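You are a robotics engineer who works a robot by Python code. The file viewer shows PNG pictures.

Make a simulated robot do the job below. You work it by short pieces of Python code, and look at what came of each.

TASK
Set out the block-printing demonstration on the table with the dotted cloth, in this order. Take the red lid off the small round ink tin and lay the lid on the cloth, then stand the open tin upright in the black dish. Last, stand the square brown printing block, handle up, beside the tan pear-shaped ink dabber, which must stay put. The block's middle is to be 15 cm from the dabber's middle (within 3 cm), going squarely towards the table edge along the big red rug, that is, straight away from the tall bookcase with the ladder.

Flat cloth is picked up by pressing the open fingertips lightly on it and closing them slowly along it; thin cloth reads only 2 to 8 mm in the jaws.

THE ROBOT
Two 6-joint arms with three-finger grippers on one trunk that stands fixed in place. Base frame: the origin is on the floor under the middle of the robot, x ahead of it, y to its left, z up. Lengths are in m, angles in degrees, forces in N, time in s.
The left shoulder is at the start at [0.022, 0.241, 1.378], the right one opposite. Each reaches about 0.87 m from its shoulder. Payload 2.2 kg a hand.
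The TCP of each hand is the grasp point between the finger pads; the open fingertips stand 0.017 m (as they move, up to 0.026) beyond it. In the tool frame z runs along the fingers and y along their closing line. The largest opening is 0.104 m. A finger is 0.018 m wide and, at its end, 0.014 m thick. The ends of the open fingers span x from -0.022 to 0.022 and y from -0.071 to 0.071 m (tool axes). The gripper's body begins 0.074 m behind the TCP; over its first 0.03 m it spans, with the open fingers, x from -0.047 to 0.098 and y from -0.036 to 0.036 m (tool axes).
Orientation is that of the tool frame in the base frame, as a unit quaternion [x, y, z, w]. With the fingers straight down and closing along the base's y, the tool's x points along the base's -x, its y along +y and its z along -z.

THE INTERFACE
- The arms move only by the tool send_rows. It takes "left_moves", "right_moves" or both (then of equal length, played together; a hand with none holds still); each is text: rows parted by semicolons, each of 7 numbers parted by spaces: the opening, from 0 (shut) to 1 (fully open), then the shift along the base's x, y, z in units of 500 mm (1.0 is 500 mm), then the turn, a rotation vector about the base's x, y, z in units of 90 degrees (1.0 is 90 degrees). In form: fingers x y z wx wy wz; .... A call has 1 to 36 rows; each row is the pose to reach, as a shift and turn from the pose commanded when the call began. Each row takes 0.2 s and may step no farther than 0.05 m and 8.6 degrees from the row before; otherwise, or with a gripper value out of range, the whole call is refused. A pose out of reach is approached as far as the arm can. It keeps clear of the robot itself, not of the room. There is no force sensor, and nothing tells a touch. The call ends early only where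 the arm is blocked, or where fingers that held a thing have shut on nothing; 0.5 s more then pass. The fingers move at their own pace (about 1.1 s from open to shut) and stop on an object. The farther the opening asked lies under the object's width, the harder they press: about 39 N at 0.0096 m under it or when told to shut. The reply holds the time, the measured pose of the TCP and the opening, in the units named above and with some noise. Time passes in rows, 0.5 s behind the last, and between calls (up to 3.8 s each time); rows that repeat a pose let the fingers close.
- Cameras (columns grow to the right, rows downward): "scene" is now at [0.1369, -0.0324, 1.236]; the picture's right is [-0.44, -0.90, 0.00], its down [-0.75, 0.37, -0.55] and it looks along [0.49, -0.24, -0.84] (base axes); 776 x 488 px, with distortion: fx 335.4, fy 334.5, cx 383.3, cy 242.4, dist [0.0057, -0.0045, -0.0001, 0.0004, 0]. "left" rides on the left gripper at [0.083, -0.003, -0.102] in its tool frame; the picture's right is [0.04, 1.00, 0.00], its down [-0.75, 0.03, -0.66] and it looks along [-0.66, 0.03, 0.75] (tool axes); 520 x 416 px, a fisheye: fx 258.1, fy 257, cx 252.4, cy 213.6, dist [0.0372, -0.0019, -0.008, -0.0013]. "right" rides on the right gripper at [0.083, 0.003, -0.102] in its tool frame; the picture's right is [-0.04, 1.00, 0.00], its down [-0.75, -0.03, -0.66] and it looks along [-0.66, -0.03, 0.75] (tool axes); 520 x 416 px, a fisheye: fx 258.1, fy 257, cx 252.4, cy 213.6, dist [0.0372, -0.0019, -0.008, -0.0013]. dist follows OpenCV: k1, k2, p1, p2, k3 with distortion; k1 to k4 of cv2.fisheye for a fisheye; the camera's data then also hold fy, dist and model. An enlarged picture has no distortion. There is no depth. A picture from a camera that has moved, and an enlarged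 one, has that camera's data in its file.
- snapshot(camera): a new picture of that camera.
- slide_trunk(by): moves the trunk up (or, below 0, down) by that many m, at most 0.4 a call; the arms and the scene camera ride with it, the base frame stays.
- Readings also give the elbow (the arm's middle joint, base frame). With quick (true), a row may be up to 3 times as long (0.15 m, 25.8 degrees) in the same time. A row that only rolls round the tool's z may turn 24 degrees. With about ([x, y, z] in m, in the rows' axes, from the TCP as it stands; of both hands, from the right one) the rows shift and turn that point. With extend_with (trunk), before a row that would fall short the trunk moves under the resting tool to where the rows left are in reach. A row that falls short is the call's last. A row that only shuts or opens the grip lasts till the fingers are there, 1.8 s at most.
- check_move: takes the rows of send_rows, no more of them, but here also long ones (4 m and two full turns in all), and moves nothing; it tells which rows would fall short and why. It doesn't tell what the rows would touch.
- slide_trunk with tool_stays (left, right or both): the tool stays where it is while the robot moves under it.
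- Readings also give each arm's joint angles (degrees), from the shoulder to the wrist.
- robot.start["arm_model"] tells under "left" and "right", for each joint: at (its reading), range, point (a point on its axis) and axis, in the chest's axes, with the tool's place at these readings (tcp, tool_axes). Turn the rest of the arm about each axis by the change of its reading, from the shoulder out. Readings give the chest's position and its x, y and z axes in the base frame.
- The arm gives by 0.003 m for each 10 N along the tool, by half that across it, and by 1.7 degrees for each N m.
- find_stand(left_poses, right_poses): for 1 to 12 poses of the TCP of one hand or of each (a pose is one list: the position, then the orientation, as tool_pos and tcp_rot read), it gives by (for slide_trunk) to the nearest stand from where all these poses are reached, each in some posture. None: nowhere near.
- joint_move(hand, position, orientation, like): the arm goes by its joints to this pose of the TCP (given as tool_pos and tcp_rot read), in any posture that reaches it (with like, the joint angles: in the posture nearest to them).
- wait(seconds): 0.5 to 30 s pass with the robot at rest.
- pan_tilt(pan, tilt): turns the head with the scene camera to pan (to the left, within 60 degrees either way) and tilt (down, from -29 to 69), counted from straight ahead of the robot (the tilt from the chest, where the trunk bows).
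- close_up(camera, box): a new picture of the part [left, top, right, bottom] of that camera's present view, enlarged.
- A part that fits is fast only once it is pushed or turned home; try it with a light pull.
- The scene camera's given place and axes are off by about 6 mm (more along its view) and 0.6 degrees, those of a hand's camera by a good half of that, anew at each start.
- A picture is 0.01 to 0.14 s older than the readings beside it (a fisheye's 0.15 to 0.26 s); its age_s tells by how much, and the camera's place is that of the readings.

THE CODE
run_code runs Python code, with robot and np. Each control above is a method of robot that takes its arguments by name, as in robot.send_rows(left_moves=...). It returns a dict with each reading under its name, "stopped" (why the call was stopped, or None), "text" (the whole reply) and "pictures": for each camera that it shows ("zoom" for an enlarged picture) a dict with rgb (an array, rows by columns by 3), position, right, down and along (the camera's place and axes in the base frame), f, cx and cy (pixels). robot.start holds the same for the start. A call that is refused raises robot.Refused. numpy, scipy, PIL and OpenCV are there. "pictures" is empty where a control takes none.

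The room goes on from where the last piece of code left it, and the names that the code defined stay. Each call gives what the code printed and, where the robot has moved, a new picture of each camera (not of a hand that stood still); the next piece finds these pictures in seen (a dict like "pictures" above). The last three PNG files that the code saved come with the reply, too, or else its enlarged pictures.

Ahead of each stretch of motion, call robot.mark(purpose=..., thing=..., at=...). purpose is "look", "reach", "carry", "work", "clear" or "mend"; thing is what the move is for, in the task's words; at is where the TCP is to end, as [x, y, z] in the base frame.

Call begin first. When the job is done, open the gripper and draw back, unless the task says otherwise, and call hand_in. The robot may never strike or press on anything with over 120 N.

Request:
begin()

```text
The code runs in /workdir/runs/start0.
t: 0.0
left_tool_pos: [0.5013, 0.2412, 0.9801]
left_tcp_rot: [-0.001, 1.0, 0.0, 0.002]
left_finger_gap: 0.1039
left_joint angles: [26.7, 0.0, 0.0, 89.0, 0.0, -115.2, 0.0]
left_elbow: [0.2005, 0.2415, 1.0846]
right_tool_pos: [0.2732, -0.3631, 1.04]
right_tcp_rot: [-0.001, 1.0, -0.001, 0.0]
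right_finger_gap: 0.1041
right_joint angles: [-13.2, 62.5, 0.0, 135.8, 60.8, -99.1, 40.1]
right_elbow: [0.0124, -0.5434, 1.2146]
trunk travel left (down, up): [-0.57, 0.172]
chest position: [0.0024, 0.0005, 1.3781]
chest axes: [[1.0, 0.0004, -0.0076], [-0.0004, 1.0, 0.0001], [0.0076, -0.0001, 1.0]]
head pan, tilt: [-26.1, 56.8]
at 0 s; pictures: scene, right, left
```

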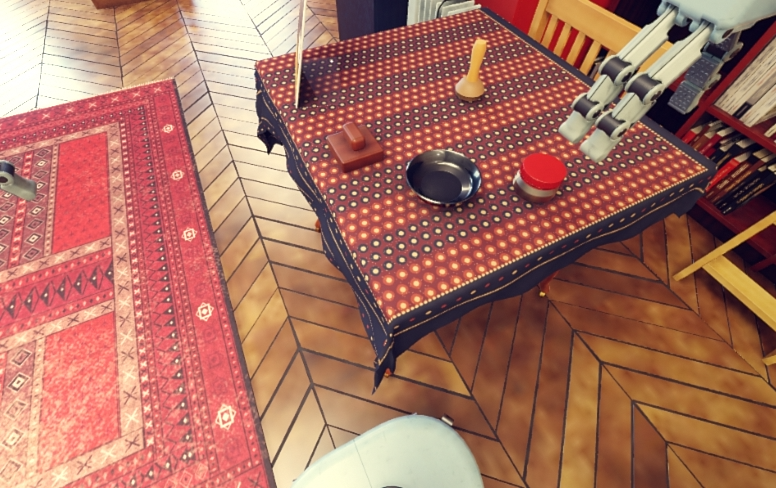

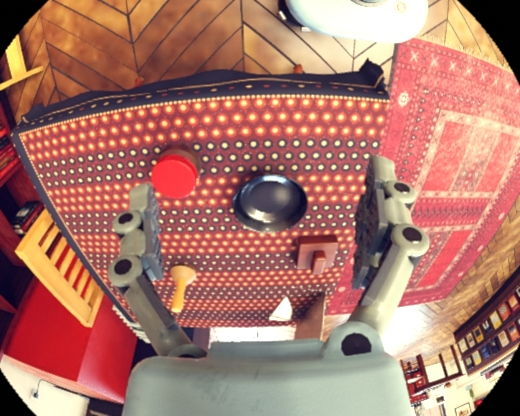

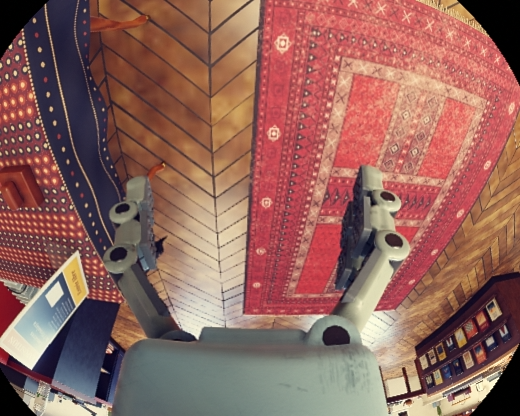

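```python
import json
from PIL import Image
s=robot.start
print(s.keys())
print(s['text'])
for k,v in s['pictures'].items():
    print(k,{a:b for a,b in v.items() if a!='rgb'})
print(json.dumps(s['arm_model'],default=lambda x:np.array(x).tolist()))
z1=robot.close_up(camera='scene',box=[490,130,600,220])
z2=robot.close_up(camera='scene',box=[310,100,500,220])
z3=robot.close_up(camera='right',box=[130,130,230,210])
print(z1['pictures'].keys(),{a:b for a,b in z1['pictures']['zoom'].items() if a!='rgb'},z1['pictures']['zoom']['rgb'].shape)
```

```text
dict_keys(['stopped', 'text', 't', 'left_tool_pos', 'left_tcp_rot', 'left_finger_gap', 'left_joint angles', 'left_elbow', 'right_tool_pos', 'right_tcp_rot', 'right_finger_gap', 'right_joint angles', 'right_elbow', 'trunk travel left (down, up)', 'chest position', 'chest axes', 'head pan, tilt', 'pictures', 'arm_model'])
t: 0.0
left_tool_pos: [0.5013, 0.2412, 0.9801]
left_tcp_rot: [-0.001, 1.0, 0.0, 0.002]
left_finger_gap: 0.1039
left_joint angles: [26.7, 0.0, 0.0, 89.0, 0.0, -115.2, 0.0]
left_elbow: [0.2005, 0.2415, 1.0846]
right_tool_pos: [0.2732, -0.3631, 1.04]
right_tcp_rot: [-0.001, 1.0, -0.001, 0.0]
right_finger_gap: 0.1041
right_joint angles: [-13.2, 62.5, 0.0, 135.8, 60.8, -99.1, 40.1]
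right_elbow: [0.0124, -0.5434, 1.2146]
trunk travel left (down, up): [-0.57, 0.172]
chest position: [0.0024, 0.0005, 1.3781]
chest axes: [[1.0, 0.0004, -0.0076], [-0.0004, 1.0, 0.0001], [0.0076, -0.0001, 1.0]]
head pan, tilt: [-26.1, 56.8]
scene {'position': array([ 0.1369, -0.0324,  1.236 ]), 'right': array([-0.4402, -0.8979,  0.    ]), 'down': array([-0.7515,  0.3683, -0.5474]), 'along': array([ 0.4915, -0.241 , -0.8369]), 'f': 335.4, 'cx': 383.3, 'cy': 242.4, 'fy': 334.5, 'dist': array([ 0.0057, -0.0045, -0.0001,  0.0004,  0.    ]), 'model': 'radial', 'age_s': 0.036}
right {'position': array([ 0.1903, -0.3597,  1.1421]), 'right': array([3.970e-02, 9.992e-01, 7.000e-04]), 'down': array([ 0.7538, -0.0304,  0.6565]), 'along': array([ 0.656 , -0.0256, -0.7544]), 'f': 258.1, 'cx': 252.4, 'cy': 213.6, 'fy': 257.0, 'dist': array([ 0.0372, -0.0019, -0.008 , -0.0013]), 'model': 'fisheye', 'age_s': 0.175}
left {'position': array([0.4166, 0.2379, 1.0809]), 'right': array([-4.020e-02,  9.992e-01,  9.000e-04]), 'down': array([0.7516, 0.0297, 0.659 ]), 'along': array([ 0.6583,  0.0272, -0.7522]), 'f': 258.1, 'cx': 252.4, 'cy': 213.6, 'fy': 257.0, 'dist': array([ 0.0372, -0.0019, -0.008 , -0.0013]), 'model': 'fisheye', 'age_s': 0.185}
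{"left": {"at": [26.73, 0.0, 0.0, 89.04, 0.0, -115.17, 0.01], "range": [[-66.0, 170.0], [-23.0, 147.0], [0.0, 0.0], [2.0, 144.0], [-164.0, 164.0], [-115.0, 115.0], [-172.0, 172.0]], "point": [[0.0196, 0.1704, 0.0002], [0.0196, 0.2413, 0.0002], [0.0659, 0.2413, -0.0917], [0.2012, 0.2413, -0.2926], [0.3057, 0.2413, -0.2758], [0.4997, 0.2413, -0.1821], [0.5003, 0.2413, -0.2371]], "axis": [[0.0, -1.0, 0.0001], [0.893, 0.0, 0.4501], [0.0, 0.0, 0.0], [0.0, -1.0, 0.0], [-0.9004, 0.0, -0.4351], [0.0, -1.0, 0.0001], [-0.0109, 0.0001, 0.9999]], "slides": [false, false, false, false, false, false, false], "tcp": [0.502, 0.2413, -0.3943], "tool_axes": [[-0.9999, -0.0001, -0.0109], [-0.0001, 1.0, -0.0001], [0.0109, -0.0001, -0.9999]]}, "right": {"at": [-13.18, 62.53, 0.0, 135.81, 60.84, -99.09, 40.08], "range": [[-66.0, 170.0], [-23.0, 147.0], [0.0, 0.0], [2.0, 144.0], [-164.0, 164.0], [-115.0, 115.0], [-172.0, 172.0]], "point": [[0.0196, -0.1701, 0.0003], [0.0196, -0.241, 0.0003], [0.0088, -0.3324, -0.046], [0.0132, -0.5456, -0.1608], [0.1086, -0.4999, -0.1587], [0.2711, -0.3628, -0.1236], [0.2715, -0.3628, -0.1786]], "axis": [[0.0, -1.0, 0.0001], [-0.9737, 0.0, 0.2278], [0.0, 0.0, 0.0], [0.2021, -0.4612, 0.864], [0.7541, 0.6362, 0.1632], [0.6442, -0.7648, 0.0049], [0.0072, -0.0004, -1.0]], "slides": [false, false, false, false, false, false, false], "tcp": [0.2726, -0.3629, -0.3357], "tool_axes": [[-1.0, -0.0005, -0.0072], [-0.0005, 1.0, -0.0004], [0.0072, -0.0004, -1.0]]}}
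dict_keys(['zoom']) {'position': array([ 0.1369, -0.0324,  1.236 ]), 'right': array([-0.4402, -0.8979,  0.    ]), 'down': array([-0.7515,  0.3683, -0.5474]), 'along': array([ 0.4915, -0.241 , -0.8369]), 'f': 1812.8, 'cx': -484.2, 'cy': 608.2, 'age_s': 0.036} (487, 776, 3)
at 0 s; pictures: 002_zoom.png, 003_zoom.png, 004_zoom.png
```

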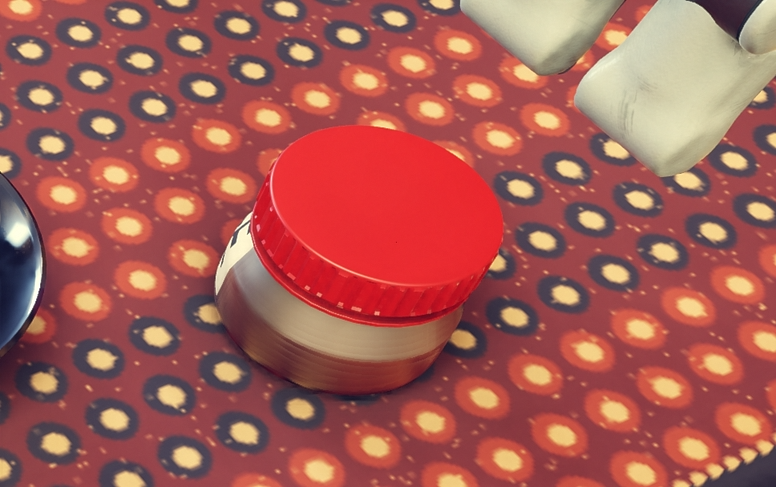

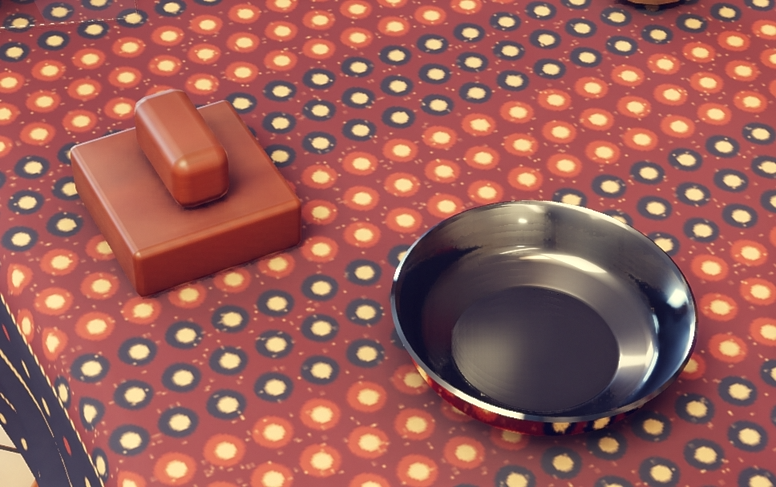

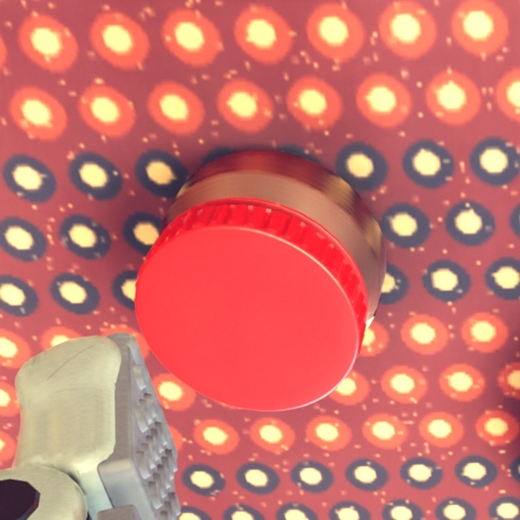

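```python
import cv2
from scipy.spatial.transform import Rotation as R
from scipy.optimize import least_squares
def cam(p):
    return np.array(p['position']), np.stack([p['right'],p['down'],p['along']],1)
def ray(p,uv):
    C,M=cam(p)
    K=np.array([[p['f'],0,p['cx']],[0,p.get('fy',p['f']),p['cy']],[0,0,1]],float)
    pt=np.array(uv,float).reshape(-1,1,2)
    m=p.get('model')
    if m=='fisheye': n=cv2.fisheye.undistortPoints(pt,K,np.array(p['dist'],float))
    elif m=='radial': n=cv2.undistortPoints(pt,K,np.array(p['dist'],float))
    else: n=cv2.undistortPoints(pt,K,None)
    n=n.reshape(-1,2)
    d=np.c_[n,np.ones(len(n))]@M.T
    d/=np.linalg.norm(d,axis=1,keepdims=True)
    return C,(d[0] if np.ndim(uv)==1 else d)
def proj(p,X):
    C,M=cam(p); X=np.atleast_2d(X).astype(float)
    Y=(X-C)@np.linalg.inv(M).T
    K=np.array([[p['f'],0,p['cx']],[0,p.get('fy',p['f']),p['cy']],[0,0,1]],float)
    m=p.get('model')
    if m=='fisheye': uv,_=cv2.fisheye.projectPoints(Y.reshape(-1,1,3),np.zeros(3),np.zeros(3),K,np.array(p['dist'],float))
    else: uv,_=cv2.projectPoints(Y.reshape(-1,1,3),np.zeros(3),np.zeros(3),K,np.array(p['dist'],float) if m=='radial' else None)
    return uv.reshape(-1,2)
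def onz(p,uv,z):
    C,d=ray(p,uv)
    return C+d*((z-C[2])/d[...,2])[...,None]
def tri(*obs):
    A=np.zeros((3,3));b=np.zeros(3);rs=[]
    for p,uv in obs:
        C,d=ray(p,uv);Q=np.eye(3)-np.outer(d,d);A+=Q;b+=Q@C;rs.append((C,Q))
    X=np.linalg.solve(A,b)
    return X.round(4),[round(float(np.linalg.norm(Q@(X-C))),4) for C,Q in rs]
def cu(c,box,name=None):
    p=robot.close_up(camera=c,box=box)['pictures']['zoom']
    if name: Image.fromarray(p['rgb']).save(name)
    return p
P0=s['pictures']
Z1=z1['pictures']['zoom'];Z2=z2['pictures']['zoom'];Z3=z3['pictures']['zoom']
print('lid',tri((Z1,(386,205)),(Z3,(248,318))))
Z4=cu('right',[220,160,350,290],'a.png')
Z5=cu('scene',[420,25,530,115],'b.png')
Z6=cu('right',[145,245,225,325],'c.png')
```

```text
lid (array([ 0.4136, -0.4995,  0.7927]), [0.0005, 0.0005])
at 0 s; pictures: a.png, b.png, c.png
```

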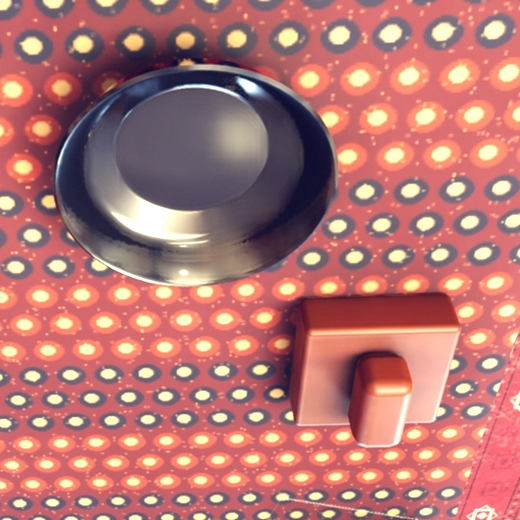

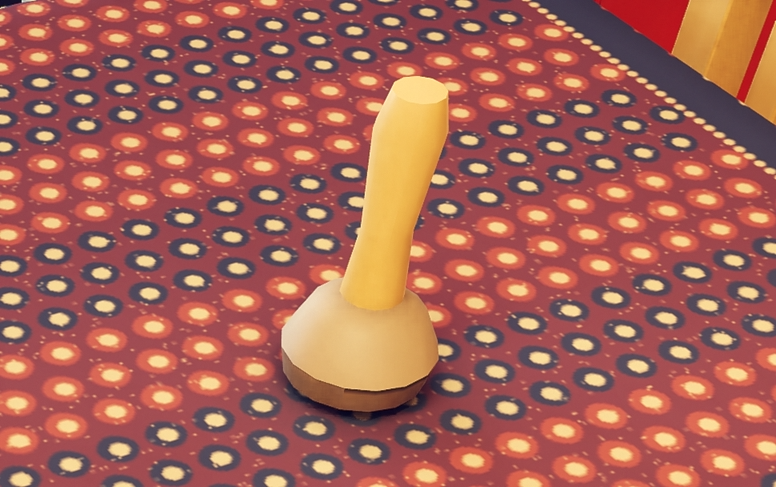

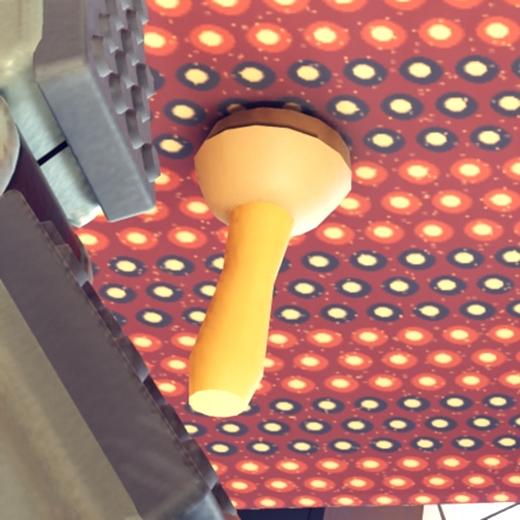

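```python
print('dabber top',tri((Z5,(420,90)),(Z6,(217,402))))
print('dabber neck',tri((Z5,(373,293)),(Z6,(260,220))))
print('dish bottom',tri((Z2,(535,347)),(Z4,(191,148))))
print('block corner top near-left',tri((Z2,(138,255)),(Z4,(458,326))))
print('block corner top near-right',tri((Z2,(299,203)),(Z4,(306,331))))
print('block corner top far-left',tri((Z2,(72,149)),(Z4,(438,420))))
print('block corner top far-right',tri((Z2,(224,101)),(Z4,(297,424))))
print('block corner bottom near-left',tri((Z2,(143,296)),(Z4,(447,294))))
print('block corner bottom near-right',tri((Z2,(300,243)),(Z4,(301,298))))
def ortho(p,z,x0=0.2,x1=1.15,y0=-1.0,y1=0.05,res=0.001):
    xs=np.arange(x1,x0,-res);ys=np.arange(y1,y0,-res)
    X,Y=np.meshgrid(xs,ys,indexing='ij')
    uv=proj(p,np.c_[X.ravel(),Y.ravel(),np.full(X.size,z)]).reshape(X.shape+(2,)).astype(np.float32)
    return cv2.remap(p['rgb'],uv[...,0],uv[...,1],cv2.INTER_LINEAR)
ZS=cu('scene',[240,0,730,340]);ZR=cu('right',[100,60,400,340])
Image.fromarray(ortho(ZS,0.74)).save('a.png');Image.fromarray(ortho(P0['right'],0.74)).save('b.png')
ZL=cu('left',[0,130,110,240],'c.png')
```

```text
dabber top (array([ 0.7353, -0.5637,  0.8612]), [0.0004, 0.0004])
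dabber neck (array([ 0.7374, -0.5654,  0.7744]), [0.0003, 0.0003])
dish bottom (array([ 0.498 , -0.3379,  0.7399]), [0.001, 0.001])
block corner top near-left (array([ 0.6218, -0.1812,  0.7594]), [0.0017, 0.0017])
block corner top near-right (array([ 0.6228, -0.2702,  0.7582]), [0.0009, 0.0009])
block corner top far-left (array([ 0.7068, -0.1792,  0.7629]), [0.0011, 0.0011])
block corner top far-right (array([ 0.7127, -0.2687,  0.7587]), [0.0009, 0.0009])
block corner bottom near-left (array([ 0.6218, -0.1809,  0.7324]), [0.001, 0.001])
block corner bottom near-right (array([ 0.6209, -0.2698,  0.7329]), [0.0008, 0.0008])
at 0 s; pictures: a.png, b.png, c.png
```

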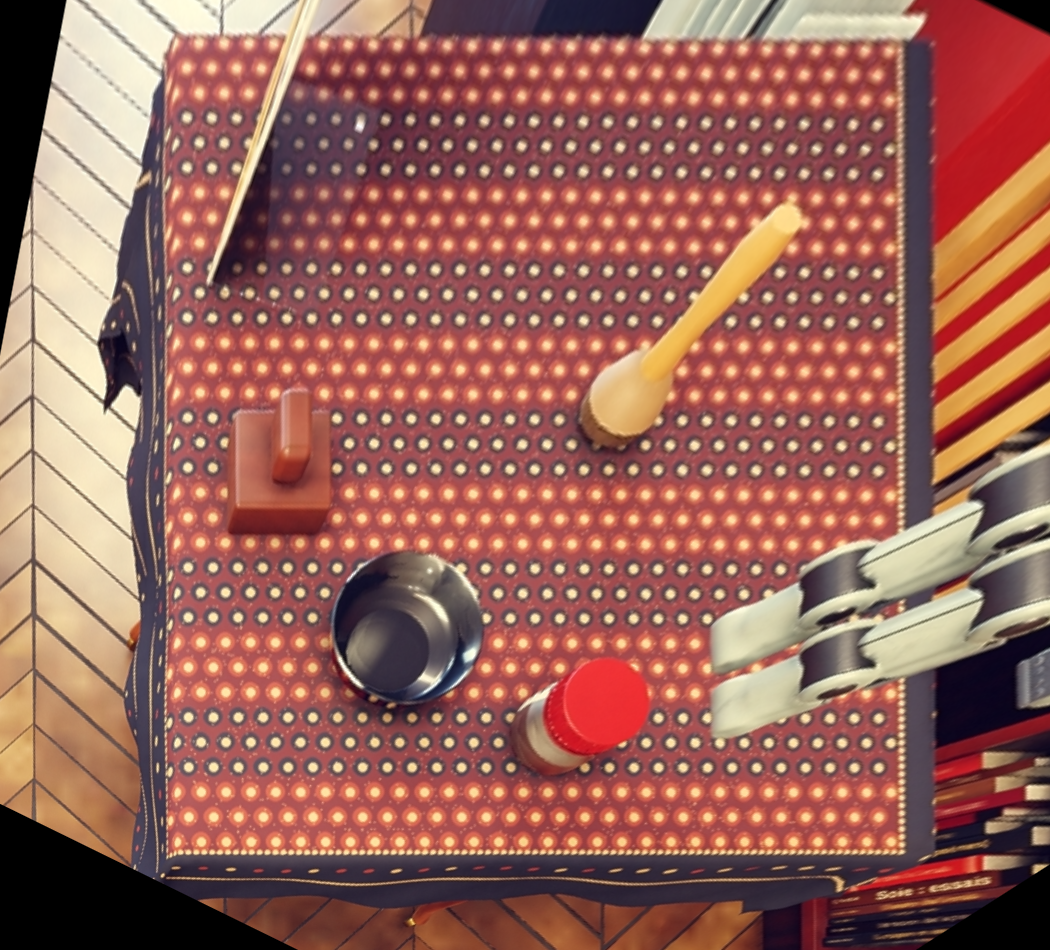

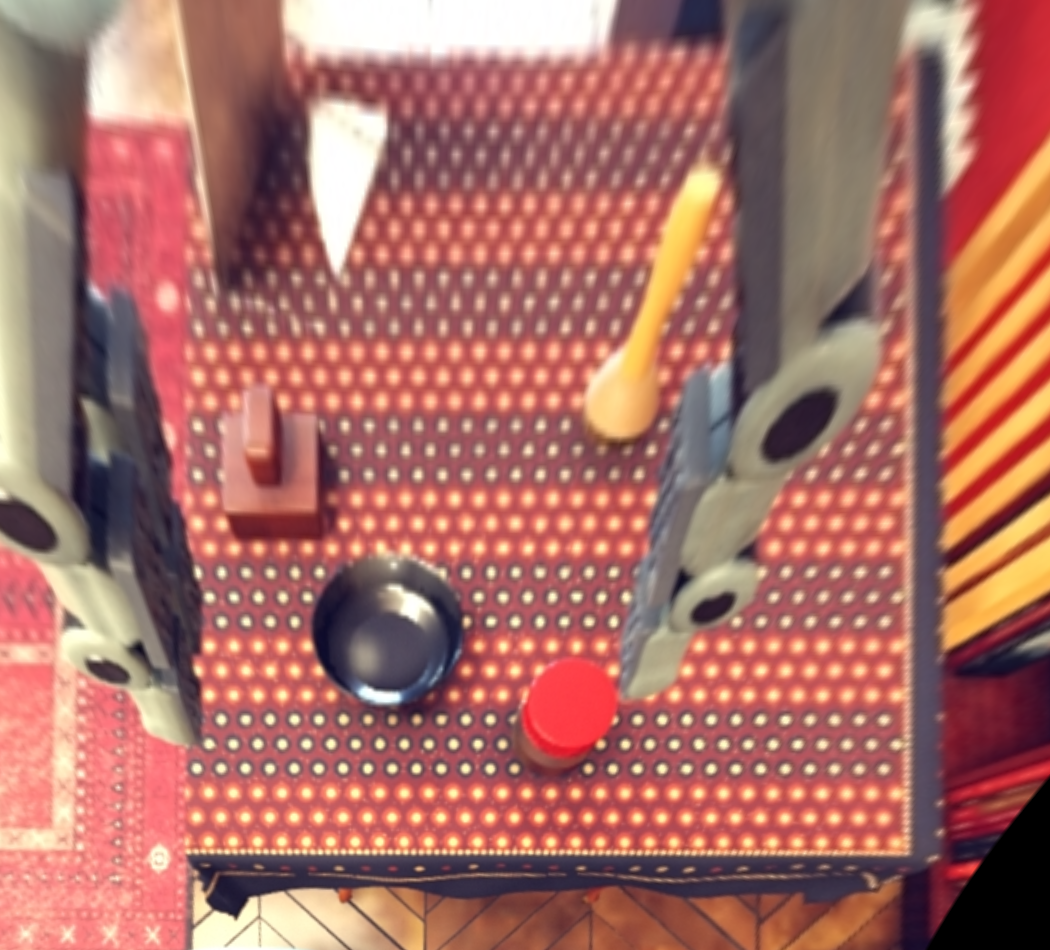

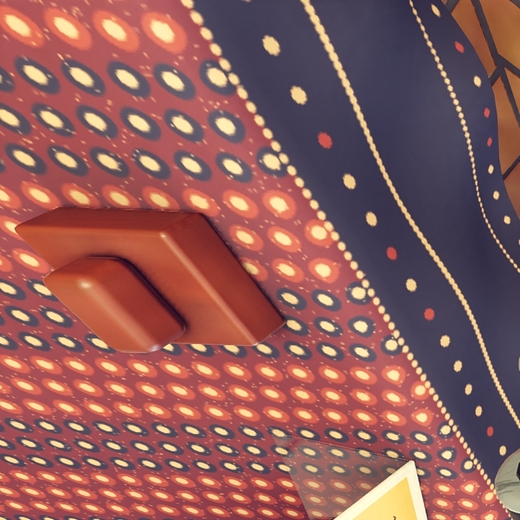

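```python
from scipy import ndimage as ndi
from scipy.spatial import cKDTree
def dots(p,amin=30,amax=2500):
    im=p['rgb'].astype(int)
    m=(im[...,0]>200)&(im[...,1]>165)&(im[...,0]-im[...,2]>25)
    m=ndi.binary_opening(m,iterations=1)
    l,n=ndi.label(m);out=[]
    for i,sl in enumerate(ndi.find_objects(l)):
        mm=l[sl]==i+1;a=mm.sum()
        if a<amin or a>amax or a/mm.size<0.55: continue
        if sl[0].start==0 or sl[1].start==0 or sl[0].stop==m.shape[0] or sl[1].stop==m.shape[1]: continue
        c=ndi.center_of_mass(mm);out.append((c[1]+sl[1].start,c[0]+sl[0].start))
    return np.array(out)
for nm,a,b in [('tin',Z1,Z3),('dish',Z2,Z4),('dab',Z5,Z6),('LR',ZL,Z4),('LS',ZL,Z2)]:
    da,db=dots(a),dots(b)
    A=onz(a,da,0.733);B=onz(b,db,0.733)
    d,i=cKDTree(B).query(A);k=d<0.008
    T=np.array([tri((a,da[j]),(b,db[i[j]]))[0] for j in np.where(k)[0]])
    print(nm,len(da),len(db),k.sum(),np.median(A[k]-B[i[k]],0).round(4),np.median(T[:,2]))
Z7=cu('scene',[500,145,580,210],'a.png')
Z8=cu('left',[0,60,80,200],'b.png')
```

```text
tin 89 51 36 [-0.0002 -0.0009  0.    ] 0.73465
dish 176 165 110 [0.0023 0.0014 0.    ] 0.7304
dab 243 121 87 [0.0005 0.0023 0.    ] 0.7291
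LR 209 165 1 [-0.0061 -0.0047  0.    ] 0.737
LS 209 176 6 [-0.0032  0.0031  0.    ] 0.7322
at 0 s; pictures: a.png, b.png
```

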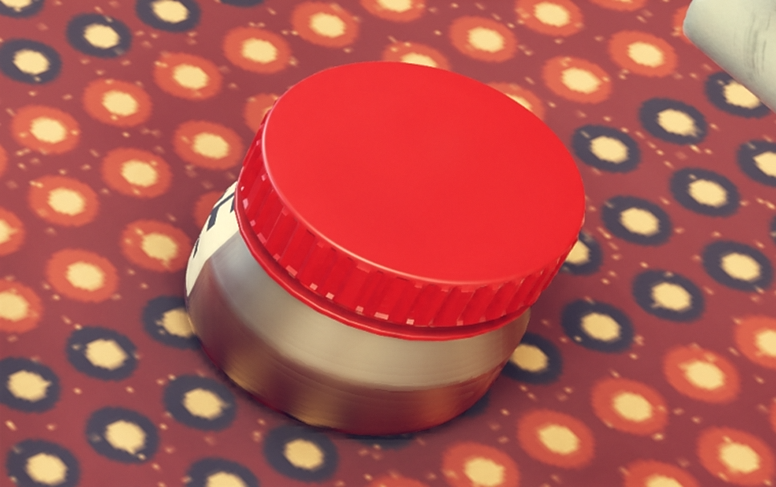

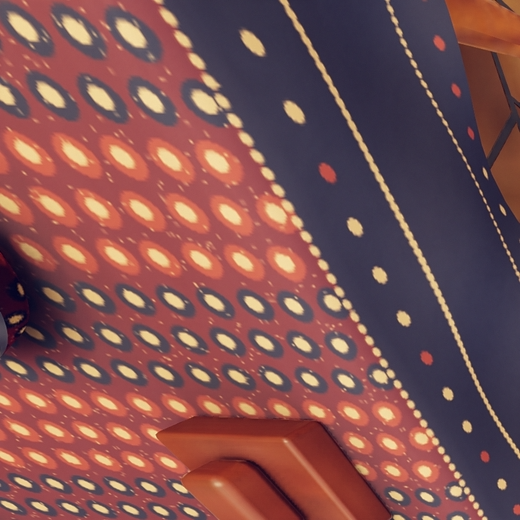

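```python
print('block bottom corners L',onz(ZL,(201,213),0.733),onz(ZL,(287,324),0.733))
def corr(p,e):
    q=dict(p);C,M=cam(p)
    M2=M@R.from_rotvec(np.radians(e[3:6])).as_matrix()
    q['position']=C+M@np.array(e[:3]);q['right'],q['down'],q['along']=M2.T
    return q
for nm,p in [('Z3',Z3),('Z4',Z4),('ZL',ZL),('Z8',Z8)]: print(nm,p['along'],p['f'],p['cx'],p['cy'])
for a,b in [(ZL,Z4),(ZL,Z2),(Z8,Z4),(Z8,Z2)]:
    A=onz(a,dots(a),0.733);B=onz(b,dots(b),0.733)
    d,i=cKDTree(B).query(A);k=d<0.014
    print(np.round((A[k]-B[i[k]])[::6,:2]*1000).tolist())
```

```text
block bottom corners L [ 0.61106937 -0.18938322  0.733     ] [ 0.70081384 -0.18990814  0.733     ]
Z3 [ 0.656  -0.0256 -0.7544] 1182.6 622.7 482.0
Z4 [ 0.656  -0.0256 -0.7544] 962.8 126.5 212.4
ZL [ 0.6583  0.0272 -0.7522] 589.0 878.7 362.1
Z8 [ 0.6583  0.0272 -0.7522] 514.0 909.9 551.4
[[-6.0, -5.0], [-7.0, -5.0], [-8.0, -3.0], [-11.0, -4.0], [10.0, -6.0], [-12.0, -1.0], [-9.0, -7.0], [-11.0, -4.0], [-10.0, -7.0], [-12.0, -3.0], [-10.0, -6.0], [-13.0, -2.0], [-11.0, -6.0], [-13.0, -2.0], [-12.0, -5.0], [-12.0, -5.0], [1.0, 8.0]]
[[-8.0, -6.0], [-4.0, -1.0], [-9.0, -7.0], [-8.0, 7.0], [7.0, 7.0], [-11.0, -9.0], [10.0, 7.0], [6.0, 6.0], [-12.0, -4.0], [10.0, 7.0], [10.0, 6.0], [9.0, 7.0], [9.0, 7.0], [8.0, 5.0]]
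[[-6.0, -5.0], [-7.0, -5.0], [8.0, -1.0], [-9.0, -0.0], [-8.0, -6.0], [-10.0, -1.0], [8.0, 10.0]]
[[-8.0, -4.0], [-8.0, -6.0], [5.0, 7.0], [-9.0, -8.0], [-10.0, -6.0], [-10.0, -9.0], [-11.0, -5.0], [-11.0, -3.0], [-12.0, -3.0], [13.0, 3.0]]
at 0 s; pictures: none, as the robot has not moved
```

```python
pairs=[]
def addpair(a,ca,b,cb,off=(0,0),z=0.733,thr=0.006,E=None):
    da,db=dots(a),dots(b)
    a2=corr(a,E[ca]) if E else a; b2=corr(b,E[cb]) if E else b
    A=onz(a2,da,z)-np.r_[off,0];B=onz(b2,db,z)
    d,i=cKDTree(B).query(A);k=(d<thr)&(A[:,1]<-0.15)&(A[:,1]>-0.83)&(A[:,0]>0.305)&(A[:,0]<1.05)
    pairs.append((a,ca,da[k],b,cb,db[i[k]]));return k.sum()
print([addpair(Z1,'scene',Z3,'right'),addpair(Z2,'scene',Z4,'right',(0.002,0.001)),addpair(Z5,'scene',Z6,'right',(0,0.002)),
 addpair(ZL,'left',Z4,'right',(-0.010,-0.005)),addpair(ZL,'left',Z2,'scene',(-0.012,-0.007)),addpair(Z8,'left',Z4,'right',(-0.008,-0.004)),addpair(Z8,'left',Z2,'scene',(-0.01,-0.006))])
def BA():
    def un(x): return {'scene':x[0:6],'right':x[6:12],'left':x[12:18]},x[18]
    def res(x):
        E,z=un(x);r=[]
        for a,ca,da,b,cb,db in pairs:
            r.append(((onz(corr(a,E[ca]),da,z)-onz(corr(b,E[cb]),db,z))[:,:2]/0.001).ravel()/max(1,np.sqrt(len(da)/25)))
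        r.append(x[0:6]/np.array([.004,.004,.006,.4,.4,.4]));r.append(x[6:12]/np.array([.002,.002,.003,.22,.22,.22]));r.append(x[12:18]/np.array([.002,.002,.003,.22,.22,.22]))
        return np.concatenate(r)
    o=least_squares(res,np.r_[np.zeros(18),0.733],loss='soft_l1',x_scale=np.r_[[.003]*3+[.3]*3,[.003]*3+[.3]*3,[.003]*3+[.3]*3,.003])
    E,z=un(o.x)
    print({k:v.round(4).tolist() for k,v in E.items()},z,np.sqrt(np.linalg.inv(o.jac.T@o.jac)[18,18]))
    print([round(float(np.median(np.linalg.norm((onz(corr(a,E[ca]),da,z)-onz(corr(b,E[cb]),db,z)),axis=1))),5) for a,ca,da,b,cb,db in pairs])
    return E,z
E,ZT=BA()
```

```text
[np.int64(36), np.int64(107), np.int64(78), np.int64(80), np.int64(66), np.int64(37), np.int64(41)]
{'scene': [0.0021, 0.0014, 0.0149, 0.2798, 0.4839, -0.0253], 'right': [0.0003, -0.0006, 0.0014, 0.1071, 0.1287, 0.0874], 'left': [0.0002, 0.0014, -0.0032, 0.1596, -0.1793, -0.2722]} 0.7416514121508667 0.0032496713457786834
[0.00022, 0.00019, 0.00018, 0.00016, 0.00017, 0.00015, 0.00012]
at 0 s; pictures: none, as the robot has not moved
```

```python
S=lambda p:corr(p,E['scene']);Rr=lambda p:corr(p,E['right']);Ll=lambda p:corr(p,E['left'])
def fitc(obs,x0,fix=None):
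    def res(x):
        x=np.array(x)
        if fix: 
            for k,v in fix.items(): x[k]=v
        return np.concatenate([np.linalg.norm(onz(p,np.array(uv,float),x[2])[:,:2]-x[:2],axis=1)-x[3] for p,uv in obs])
    o=least_squares(res,x0);x=o.x
    if fix:
        for k,v in fix.items(): x[k]=v
    return x.round(4),np.abs(o.fun).max().round(4)
lid7=[(263,150),(275,105),(320,72),(390,61),(460,76),(530,112),(575,165),(584,210),(560,258),(500,282),(430,281),(350,254),(290,207)]
lid3=[(136,305),(152,258),(185,233),(225,226),(280,238),(330,275),(357,325),(345,373),(310,403),(268,411),(210,398),(160,362)]
def shapes():
    lid=fitc([(S(Z7),lid7),(Rr(Z3),lid3)],[.41,-.5,.79,.04]);print('lid top',lid)
    c={0:lid[0][0],1:lid[0][1]}
    print('lid bottom',fitc([(S(Z7),[(237,215),(250,252),(290,293),(350,325),(420,340),(480,335)]),(Rr(Z3),[(190,210),(245,198),(300,213),(345,250)])],[.41,-.5,.78,.04],c))
    print('shoulder',fitc([(S(Z7),[(230,305),(290,360),(350,383),(420,387),(470,377)]),(Rr(Z3),[(195,186),(250,171),(310,181),(355,215)])],[.41,-.5,.77,.04],c))
    print('base',fitc([(S(Z7),[(188,310),(205,355),(250,398),(320,427),(380,435),(440,424),(480,397)]),(Rr(Z3),[(205,165),(260,150),(320,165),(365,205)])],[.41,-.5,.74,.04],c))
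    print('dish rim',fitc([(S(Z2),[(391,295),(410,250),(460,213),(530,200),(600,211),(660,246),(697,310),(685,365),(640,405),(560,422),(480,408),(420,365)]),(Rr(Z4),[(54,178),(70,125),(120,83),(195,64),(270,78),(320,120),(337,172),(320,225),(270,267),(190,287),(120,273),(70,232)])],[.5,-.34,.77,.07]))
    print('dish floor',fitc([(S(Z2),[(452,340),(475,300),(530,285),(590,305),(619,355),(600,395),(470,380)]),(Rr(Z4),[(116,152),(135,108),(195,86),(250,105),(268,147),(245,190),(187,211),(135,194)])],[.5,-.34,.74,.04]))
    print('dabber top',tri((S(Z5),(420,90)),(Rr(Z6),(217,402))))
    print('block',tri((S(Z2),(138,255)),(Rr(Z4),(458,326)),(Ll(ZL),(165,237))),tri((S(Z2),(299,203)),(Rr(Z4),(306,331)),(Ll(ZL),(16,228))),tri((S(Z2),(72,149)),(Rr(Z4),(438,420)),(Ll(ZL),(256,344))),tri((S(Z2),(224,101)),(Rr(Z4),(297,424))))
shapes()
Z9=cu('scene',[320,110,395,180],'a.png');Z10=cu('right',[285,225,350,290],'b.png');Z11=cu('left',[0,155,60,215],'c.png')
```

```text
lid top (array([ 0.4108, -0.4963,  0.797 ,  0.0374]), np.float64(0.0009))
lid bottom (array([ 0.4108, -0.4963,  0.7771,  0.037 ]), np.float64(0.0005))
shoulder (array([ 0.4108, -0.4963,  0.7625,  0.0398]), np.float64(0.0016))
base (array([ 0.4108, -0.4963,  0.7442,  0.0387]), np.float64(0.0006))
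dish rim (array([ 0.49  , -0.3369,  0.7771,  0.0694]), np.float64(0.0011))
dish floor (array([ 0.4895, -0.337 ,  0.7503,  0.0394]), np.float64(0.0011))
dabber top (array([ 0.7187, -0.5563,  0.8663]), [0.0001, 0.0001])
block (array([ 0.6085, -0.1856,  0.7686]), [0.0006, 0.0013, 0.0012]) (array([ 0.6078, -0.2714,  0.7683]), [0.0003, 0.0002, 0.0002]) (array([ 0.6911, -0.1836,  0.7708]), [0.0013, 0.0008, 0.0007]) (array([ 0.6941, -0.2703,  0.7689]), [0.0001, 0.0001])
at 0 s; pictures: a.png, b.png, c.png
```

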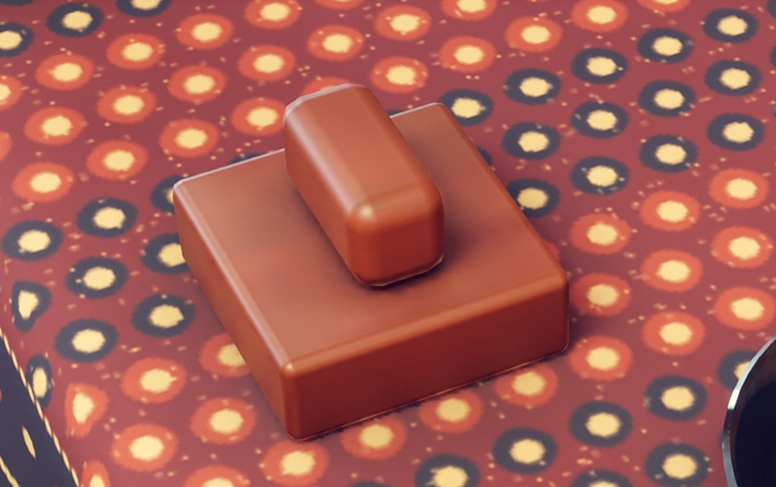

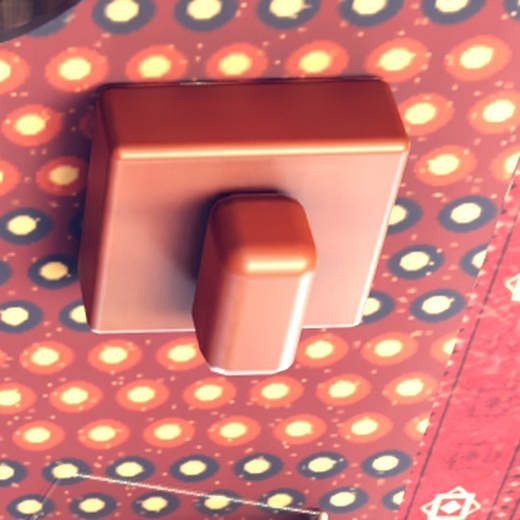

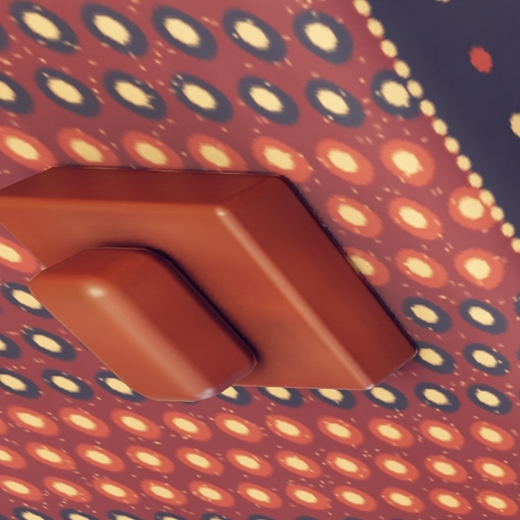

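```python
AM=s['arm_model']
def fk(hand,q,st,dz=0,pts=False):
    m=AM[hand];Rm=np.eye(3);t=np.zeros(3);P=[]
    for i in range(7):
        ax=np.array(m['axis'][i]);p=np.array(m['point'][i]);P.append(Rm@p+t)
        if np.linalg.norm(ax)<0.5: continue
        Ri=R.from_rotvec(ax/np.linalg.norm(ax)*np.radians(q[i]-m['at'][i])).as_matrix()
        t=t+Rm@(p-Ri@p);Rm=Rm@Ri
    Cp=np.array(st['chest position'])+[0,0,dz];CA=np.array(st['chest axes']).T
    pos=Cp+CA@(Rm@np.array(m['tcp'])+t);rot=CA@Rm@np.array(m['tool_axes']).T
    if pts: return [Cp+CA@p for p in P]
    return pos,R.from_matrix(rot)
idx=[0,1,3,4,5,6]
def ik(hand,pos,rot,q0,st,dz=0):
    rg=np.array(AM[hand]['range'])[idx]
    def full(x): q=np.zeros(7);q[idx]=x;return q
    def res(x):
        p,r=fk(hand,full(x),st,dz);return np.r_[(p-pos)*1000,(r*rot.inv()).as_rotvec()*200]
    o=least_squares(res,np.clip(np.array(q0,float)[idx],rg[:,0]+.01,rg[:,1]-.01),bounds=(rg[:,0],rg[:,1]))
    return full(o.x).round(1),round(float(np.linalg.norm(o.fun)),1)
DOWN=R.from_quat([0,1,0,0])
Rz=lambda a:R.from_euler('z',a,degrees=True);Ry=lambda a:R.from_euler('y',a,degrees=True);Rx=lambda a:R.from_euler('x',a,degrees=True)
def ori(yaw,tilt=0): return Rz(yaw)*Ry(-tilt)*DOWN   # tilt: fingers swing forward
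print(fk('right',s['right_joint angles'],s)[0],fk('right',s['right_joint angles'],s)[1].as_quat())
qr=s['right_joint angles'];ql=s['left_joint angles']
for dz in (0,-0.1,-0.18,-0.25):
    print('dz',dz)
    print(' tin',ik('right',[.411,-.496,.803],ori(0),qr,s,dz))
    for W in ([.39,-.2],[.42,-.17]):
        print(' work R',W,ik('right',W+[.93],ori(0),qr,s,dz))
        for y in (-60,-75,-90): print('   work L',y,ik('left',W+[.88],ori(y,90),[20,0,0,60,60,-60,0],s,dz))
    print(' dish',ik('right',[.49,-.337,.81],ori(0),qr,s,dz))
    for t in (25,35,45):
        print(' block',t,ik('right',[.65,-.228,.795],ori(0,t),qr,s,dz),ik('right',[.719,-.406,.795],ori(0,t),qr,s,dz))
print('handle',tri((S(Z9),(365,211)),(Rr(Z10),(305,266)),(Ll(Z11),(96,290))))
print(robot.find_stand(right_poses=[[.719,-.406,.795,0,1,0,0]])['text'])
```

```text
[ 0.27253995 -0.36229726  1.04011508] [-8.41877919e-05  9.99999936e-01 -2.32003703e-04 -2.59481064e-04]
dz 0
 tin (array([ 12.5,  30.4,   0. ,  64.8,  30.1, -80.2, -12.6]), 0.0)
 work R [0.39, -0.2] (array([   6.4,   -8.4,    0. ,  107.7,   -9.1, -113.4,   -2.8]), 0.0)
   work L -60 (array([   8.6,  -23. ,    0. ,   38.5,   99.2,  -56.9, -142.5]), 28.3)
   work L -75 (array([  11. ,  -23. ,    0. ,   41.8,   84.2,  -61.9, -129.2]), 4.4)
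   work L -90 (array([  26.6,  -20.7,    0. ,   20. ,   82.6,  -70.7, -132.5]), 0.0)
 work R [0.42, -0.17] (array([  11.1,  -13. ,    0. ,  100.8,  -13.7, -111.2,   -2.6]), 0.0)
   work L -60 (array([   5.4,  -23. ,    0. ,   49.3,   92.8,  -52.5, -132.9]), 5.6)
   work L -75 (array([  14. ,  -20.1,    0. ,   41.2,   85.6,  -62.7, -126.7]), 0.0)
   work L -90 (array([  33.7,  -17.5,    0. ,   10.5,   86.6,  -72. , -135.6]), 3.8)
 dish (array([ 22.7,  10.8,   0. ,  62.6,  10. , -85.3,  -4.9]), 0.0)
 block 25 (array([ 49.3,  -1.1,   0. ,  10.6,  -1.7, -34.1,   1.9]), 2.2) (array([ 50.5,  12.3,   0. ,  10.6,  17.5, -29.6, -19.3]), 69.3)
 block 35 (array([ 36. ,  -1.1,   0. ,  32.2,  -2.1, -32.8,   1.8]), 0.0) (array([ 48.6,  12.5,   0. ,  10.6,  26.3, -21.8, -26.7]), 58.5)
 block 45 (array([ 30.4,  -1.2,   0. ,  37.2,  -3. , -22.2,   2.5]), 0.0) (array([ 46.4,  12.6,   0. ,  10.6,  44.5, -14.2, -43.6]), 52.7)
dz -0.1
 tin (array([  9.7,  38.4,   0. ,  83.1,  37.9, -93.9,  -4.2]), 0.0)
 work R [0.39, -0.2] (array([   6.5,  -22.4,    0. ,  121.6,  -32.3, -115. ,  -16.4]), 41.8)
   work L -60 (array([   3. ,  -23. ,    0. ,   63. ,   85.6,  -65.7, -119.6]), 73.8)
   work L -75 (array([   7.7,  -23. ,    0. ,   61.3,   78. ,  -73. , -112.2]), 49.0)
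   work L -90 (array([  14.6,  -23. ,    0. ,   55.5,   72.9,  -81.1, -108.5]), 27.3)
 work R [0.42, -0.17] (array([  11.9,  -23. ,    0. ,  114. ,  -30.4, -115. ,  -12.5]), 34.4)
   work L -60 (array([   2.3,  -23. ,    0. ,   69.1,   81.5,  -62.2, -113. ]), 47.4)
   work L -75 (array([   6.8,  -23. ,    0. ,   67.7,   74.1,  -70.4, -105.9]), 21.0)
   work L -90 (array([  13.7,  -22.6,    0. ,   61.9,   69.8,  -79.6, -102.9]), 0.0)
 dish (array([  22.3,   13.2,    0. ,   80.9,   12.6, -103. ,   -2.1]), 0.0)
 block 25 (array([ 35.3,  -1.3,   0. ,  55.8,  -1.4, -65.7,   0.8]), 0.0) (array([ 58.7,  13.6,   0. ,  10.6,  15.7, -41.8, -18.7]), 25.3)
 block 35 (array([ 28.6,  -1.4,   0. ,  63.5,  -1.7, -56.7,   0.8]), 0.0) (array([ 56.6,  14.1,   0. ,  10.6,  23.4, -33.4, -24.8]), 9.7)
 block 45 (array([ 23.2,  -1.4,   0. ,  67.6,  -1.9, -45.3,   0.8]), 0.0) (array([ 50. ,  14.7,   0. ,  18.2,  33.8, -27. , -32. ]), 0.0)
dz -0.18
 tin (array([  11. ,   45.5,    0. ,   92.7,   45.9, -102.5,    2. ]), 0.0)
 work R [0.39, -0.2] (array([   9.8,   24. ,    0. ,  131.7,   47.7, -115. ,   30.3]), 92.2)
   work L -60 (array([   2.7,  -23. ,    0. ,   78. ,   79.2,  -72.6, -103.5]), 105.6)
   work L -75 (array([  8.2, -23. ,   0. ,  74.2,  75.5, -80.3, -98.8]), 80.6)
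   work L -90 (array([ 15.2, -23. ,   0. ,  67.3,  73.3, -88.2, -96.7]), 59.1)
 work R [0.42, -0.17] (array([  14.3,  -23. ,    0. ,  121.7,  -30. , -115. ,  -15.6]), 74.2)
   work L -60 (array([  3. , -23. ,   0. ,  82.1,  75.7, -69.5, -98.2]), 76.6)
   work L -75 (array([  8.2, -23. ,   0. ,  78.7,  72.3, -77.8, -93.9]), 49.8)
   work L -90 (array([ 14.9, -23. ,   0. ,  72.5,  70.3, -86.4, -92. ]), 26.5)
 dish (array([  25.5,   15.2,    0. ,   90.4,   15.4, -115. ,    0.2]), 2.2)
 block 25 (array([ 35.9,  -1.5,   0. ,  69.2,  -1.5, -79.7,   0.6]), 0.0) (array([ 66. ,  14.5,   0. ,  10.6,  13.8, -52.7, -18. ]), 0.7)
 block 35 (array([ 29.4,  -1.6,   0. ,  76.6,  -1.7, -70.6,   0.4]), 0.0) (array([ 48.7,  15.9,   0. ,  40.1,  18.9, -55.4, -14.7]), 0.0)
 block 45 (array([ 23.7,  -1.7,   0. ,  81.2,  -1.8, -59.5,   0.3]), 0.0) (array([ 40.9,  16.8,   0. ,  49.5,  23.2, -47.2, -14.8]), 0.0)
dz -0.25
 tin (array([  14.8,   51.1,    0. ,   98.1,   53.1, -109.4,    6.7]), 0.0)
 work R [0.39, -0.2] (array([  18.5,   36.3,    0. ,  135.6,   68.1, -115. ,   45.6]), 103.7)
   work L -60 (array([  4.9, -23. ,   0. ,  89.4,  74.9, -78.1, -89.2]), 129.1)
   work L -75 (array([ 10.7, -23. ,   0. ,  84.2,  74. , -85.5, -86.3]), 104.2)
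   work L -90 (array([ 17.6, -23. ,   0. ,  76.5,  74.1, -93. , -85.5]), 82.9)
 work R [0.42, -0.17] (array([  19.9,   25.6,    0. ,  130.6,   58.8, -115. ,   38.5]), 121.7)
   work L -60 (array([  5.9, -23. ,   0. ,  92. ,  71.7, -75.4, -85. ]), 98.1)
   work L -75 (array([ 11.4, -23. ,   0. ,  87.2,  71.1, -83.2, -82.5]), 71.3)
   work L -90 (array([ 17.9, -23. ,   0. ,  80. ,  71.5, -91.1, -81.8]), 48.1)
 dish (array([  25.4,   21.5,    0. ,   99.3,   26.9, -115. ,    5.8]), 36.6)
 block 25 (array([ 39.2,  -1.6,   0. ,  76.4,  -1.5, -90.2,   0.4]), 0.0) (array([ 58.8,  15.7,   0. ,  37.3,  13.7, -72.2, -13. ]), 0.0)
 block 35 (array([ 32.7,  -1.7,   0. ,  84.2,  -1.8, -81.5,   0.2]), 0.0) (array([ 48.8,  17.2,   0. ,  52.3,  18.1, -67.4, -11.3]), 0.0)
 block 45 (array([ 26.8,  -1.9,   0. ,  89.5,  -1.9, -70.8,   0. ]), 0.0) (array([ 41.4,  18.4,   0. ,  60.9,  21.7, -58.6, -10.4]), 0.0)
handle (array([ 0.6262, -0.2183,  0.7976]), [0.0005, 0.0008, 0.0007])
by: None
at 0 s; pictures: scene
```

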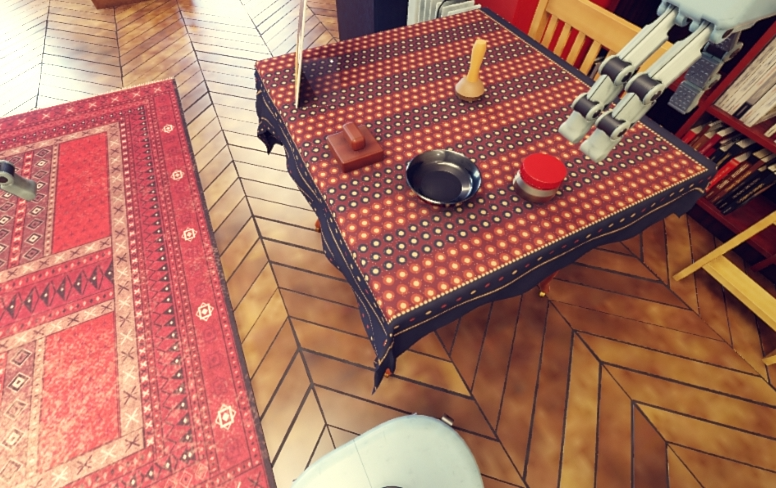

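```python
from scipy.interpolate import PchipInterpolator
CMD={h:[np.array(s[h+'_tool_pos'],float),R.from_quat(s[h+'_tcp_rot']),1.0] for h in ('left','right')}
CMD['right'][1]=DOWN
ST=s
def sample(f,vmax=0.035,wmax=7.5,nmin=3):
    # f(u)->(pos,rot,grip); even, eased rows
    U=np.linspace(0,1,401);Q=[f(u) for u in U]
    c=np.array([max(np.linalg.norm(b[0]-a[0])/vmax,np.degrees((b[1]*a[1].inv()).magnitude())/wmax,1e-6) for a,b in zip(Q,Q[1:])])
    L=np.r_[0,np.cumsum(c)]
    n=nmin
    while True:
        w=np.array([min(1,(i+0.7)/2.7,(n-i-0.4)/3.0) for i in range(n)])
        if w.sum()>=L[-1]: break
        n+=1
    return [f(u) for u in np.interp(np.cumsum(w)/w.sum()*L[-1],L,U)]
def rows(h,Q):
    p0,r0,_=CMD[h];out=[];prev=np.zeros(3)
    for p,r,g in Q:
        v=(r*r0.inv()).as_rotvec();a=np.linalg.norm(v)
        if a>1e-6:
            v=min([v,v*(1-2*np.pi/a)],key=lambda w:np.linalg.norm(w-prev))
        prev=v
        out.append(' '.join('%.5f'%x for x in np.r_[np.clip(g,0,1),(p-p0)/0.5,v/(np.pi/2)]))
    return '; '.join(out)
def show(r):
    print('stopped:',r['stopped'],'t',r['t'])
    for h in ('left','right'): print(h,r[h+'_tool_pos'],r[h+'_tcp_rot'],r[h+'_finger_gap'],r[h+'_joint angles'],'cmd',CMD[h][0].round(4))
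    print('chest',r['chest position'])
def send(left=None,right=None,check=False,**kw):
    global ST
    a={}
    if left and right:
        n=max(len(left),len(right));left=left+[left[-1]]*(n-len(left));right=right+[right[-1]]*(n-len(right))
    if left:a['left_moves']=rows('left',left)
    if right:a['right_moves']=rows('right',right)
    if check:
        r=robot.check_move(**a);print(len(left or right),r['text']);return r
    r=robot.send_rows(**a,**kw);ST=r
    for h,Q in (('left',left),('right',right)):
        if Q:
            CMD[h]=[np.array(Q[-1][0],float),Q[-1][1],Q[-1][2]]
            if r['stopped']: CMD[h][0]=np.array(r[h+'_tool_pos'],float);CMD[h][1]=R.from_quat(r[h+'_tcp_rot'])
    show(r)
    if r['stopped']: print(r['text'])
    return r
def bez(P,u):
    P=[np.array(p,float) for p in P]
    while len(P)>1: P=[a*(1-u)+b*u for a,b in zip(P,P[1:])]
    return P[0]
def ss(u,a=0,b=1):
    return float(np.clip((u-a)/(b-a),0,1))
def line(h,p1,r1=None,g1=None,via=(),**kw):
    p0,r0,g0=CMD[h];r1=r0 if r1 is None else r1;g1=g0 if g1 is None else g1
    v=(r1*r0.inv()).as_rotvec()
    return sample(lambda u:(bez([p0,*via,p1],u),R.from_rotvec(v*u)*r0,g0+(g1-g0)*u),**kw)
TIN=np.array([.411,-.4965]);YAW0=-160
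p0=CMD['right'][0].copy()
Q=sample(lambda u:(bez([p0,[*TIN,0.99],[*TIN,0.865]],u),ori(YAW0*u),1.0),wmax=8.2)
send(right=Q,check=True)
robot.mark(purpose='reach',thing='red lid of the ink tin',at=[*TIN,0.865])
r=send(right=Q);print(r['text'])
```

```text
23 every row is in reach
stopped: None t 5.1
left [0.5017, 0.2411, 0.9796] [-0.001, 1.0, 0.0, 0.001] 0.1039 [26.7, 0.0, 0.0, 88.9, 0.0, -115.1, 0.0] cmd [0.5013 0.2412 0.9801]
right [0.4107, -0.4972, 0.8654] [0.985, 0.173, 0.002, -0.002] 0.1041 [10.0, 35.3, 0.0, 77.1, 35.0, -88.9, 152.7] cmd [ 0.411  -0.4965  0.865 ]
chest [0.0026, 0.0005, 1.3781]
t: 5.1
left_tool_pos: [0.5017, 0.2411, 0.9796]
left_tcp_rot: [-0.001, 1.0, 0.0, 0.001]
left_finger_gap: 0.1039
left_joint angles: [26.7, 0.0, 0.0, 88.9, 0.0, -115.1, 0.0]
left_elbow: [0.2005, 0.2415, 1.0846]
right_tool_pos: [0.4107, -0.4972, 0.8654]
right_tcp_rot: [0.985, 0.173, 0.002, -0.002]
right_finger_gap: 0.1041
right_joint angles: [10.0, 35.3, 0.0, 77.1, 35.0, -88.9, 152.7]
right_elbow: [0.0991, -0.4412, 1.1061]
right joints allow a turn about the tool's z of: [20.0, -320.0]
trunk travel left (down, up): [-0.57, 0.172]
chest position: [0.0026, 0.0005, 1.3781]
chest axes: [[1.0, 0.0, -0.0078], [0.0, 1.0, 0.0001], [0.0078, -0.0001, 1.0]]
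head pan, tilt: [-26.1, 56.8]
at 5 s; pictures: scene, right
```

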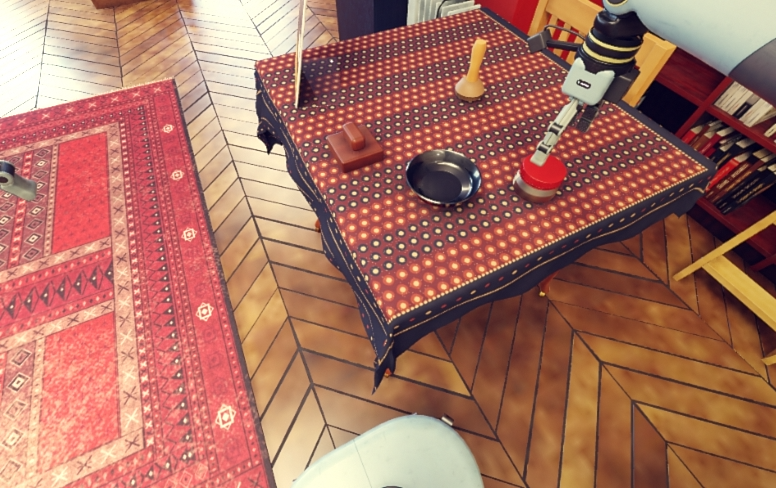

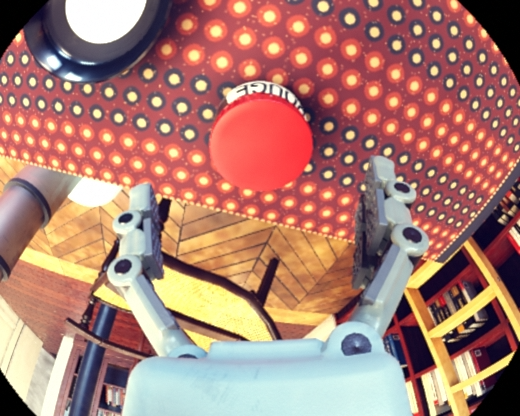

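```python
Z12=cu('right',[150,20,370,230],'a.png')
print(addpair(Z12,'right',Z3,'right',z=ZT,E=E,thr=0.008),addpair(Z12,'right',Z1,'scene',z=ZT,E=E,thr=0.008))
a,ca,da,b,cb,db=pairs[-2];print(np.median(onz(Rr(a),da,ZT)-onz(Rr(b),db,ZT),0))
E,ZT=BA();shapes()
def circ(c,z,r,n=60):
    t=np.linspace(0,2*np.pi,n);return np.c_[c[0]+r*np.cos(t),c[1]+r*np.sin(t),np.full(n,z)]
def overlay(p,Xs,name):
    im=p['rgb'].copy()
    for X in Xs:
        for u in proj(p,X): cv2.circle(im,tuple(int(round(v)) for v in u),1,(0,255,0),-1)
    Image.fromarray(im).save(name)
l=fitc([(S(Z7),lid7),(Rr(Z3),lid3)],[.41,-.5,.79,.04])[0]
overlay(Rr(Z12),[circ(l,l[2],l[3]),circ(l,ZT+.002,.039)],'b.png')
Z13=cu('scene',[480,20,660,210],'c.png')
```

```text
9 18
[ 0.00113002 -0.00759578  0.        ]
{'scene': [0.0038, 0.0009, 0.0143, 0.2365, 0.5372, -0.0057], 'right': [-0.0033, -0.0009, 0.0006, 0.1549, 0.1179, 0.103], 'left': [-0.0006, 0.0015, -0.0023, 0.184, -0.2361, -0.2471]} 0.7397558053575374 0.0023016141408383826
[0.00021, 0.00019, 0.00018, 0.00016, 0.00016, 0.00015, 0.00011, 0.00063, 0.00045]
lid top (array([ 0.4107, -0.5005,  0.7954,  0.0376]), np.float64(0.0009))
lid bottom (array([ 0.4107, -0.5005,  0.7754,  0.0372]), np.float64(0.0005))
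shoulder (array([ 0.4107, -0.5005,  0.7608,  0.04  ]), np.float64(0.0016))
base (array([ 0.4107, -0.5005,  0.7424,  0.039 ]), np.float64(0.0006))
dish rim (array([ 0.4904, -0.3403,  0.7754,  0.0697]), np.float64(0.0011))
dish floor (array([ 0.4898, -0.3404,  0.7484,  0.0396]), np.float64(0.0011))
dabber top (array([ 0.7199, -0.5608,  0.865 ]), [0.0001, 0.0001])
block (array([ 0.6094, -0.1884,  0.7668]), [0.0006, 0.0013, 0.0012]) (array([ 0.6086, -0.2746,  0.7665]), [0.0003, 0.0002, 0.0002]) (array([ 0.6923, -0.1864,  0.769 ]), [0.0013, 0.0008, 0.0007]) (array([ 0.6953, -0.2735,  0.7671]), [0.0001, 0.0001])
at 5 s; pictures: a.png, b.png, c.png
```

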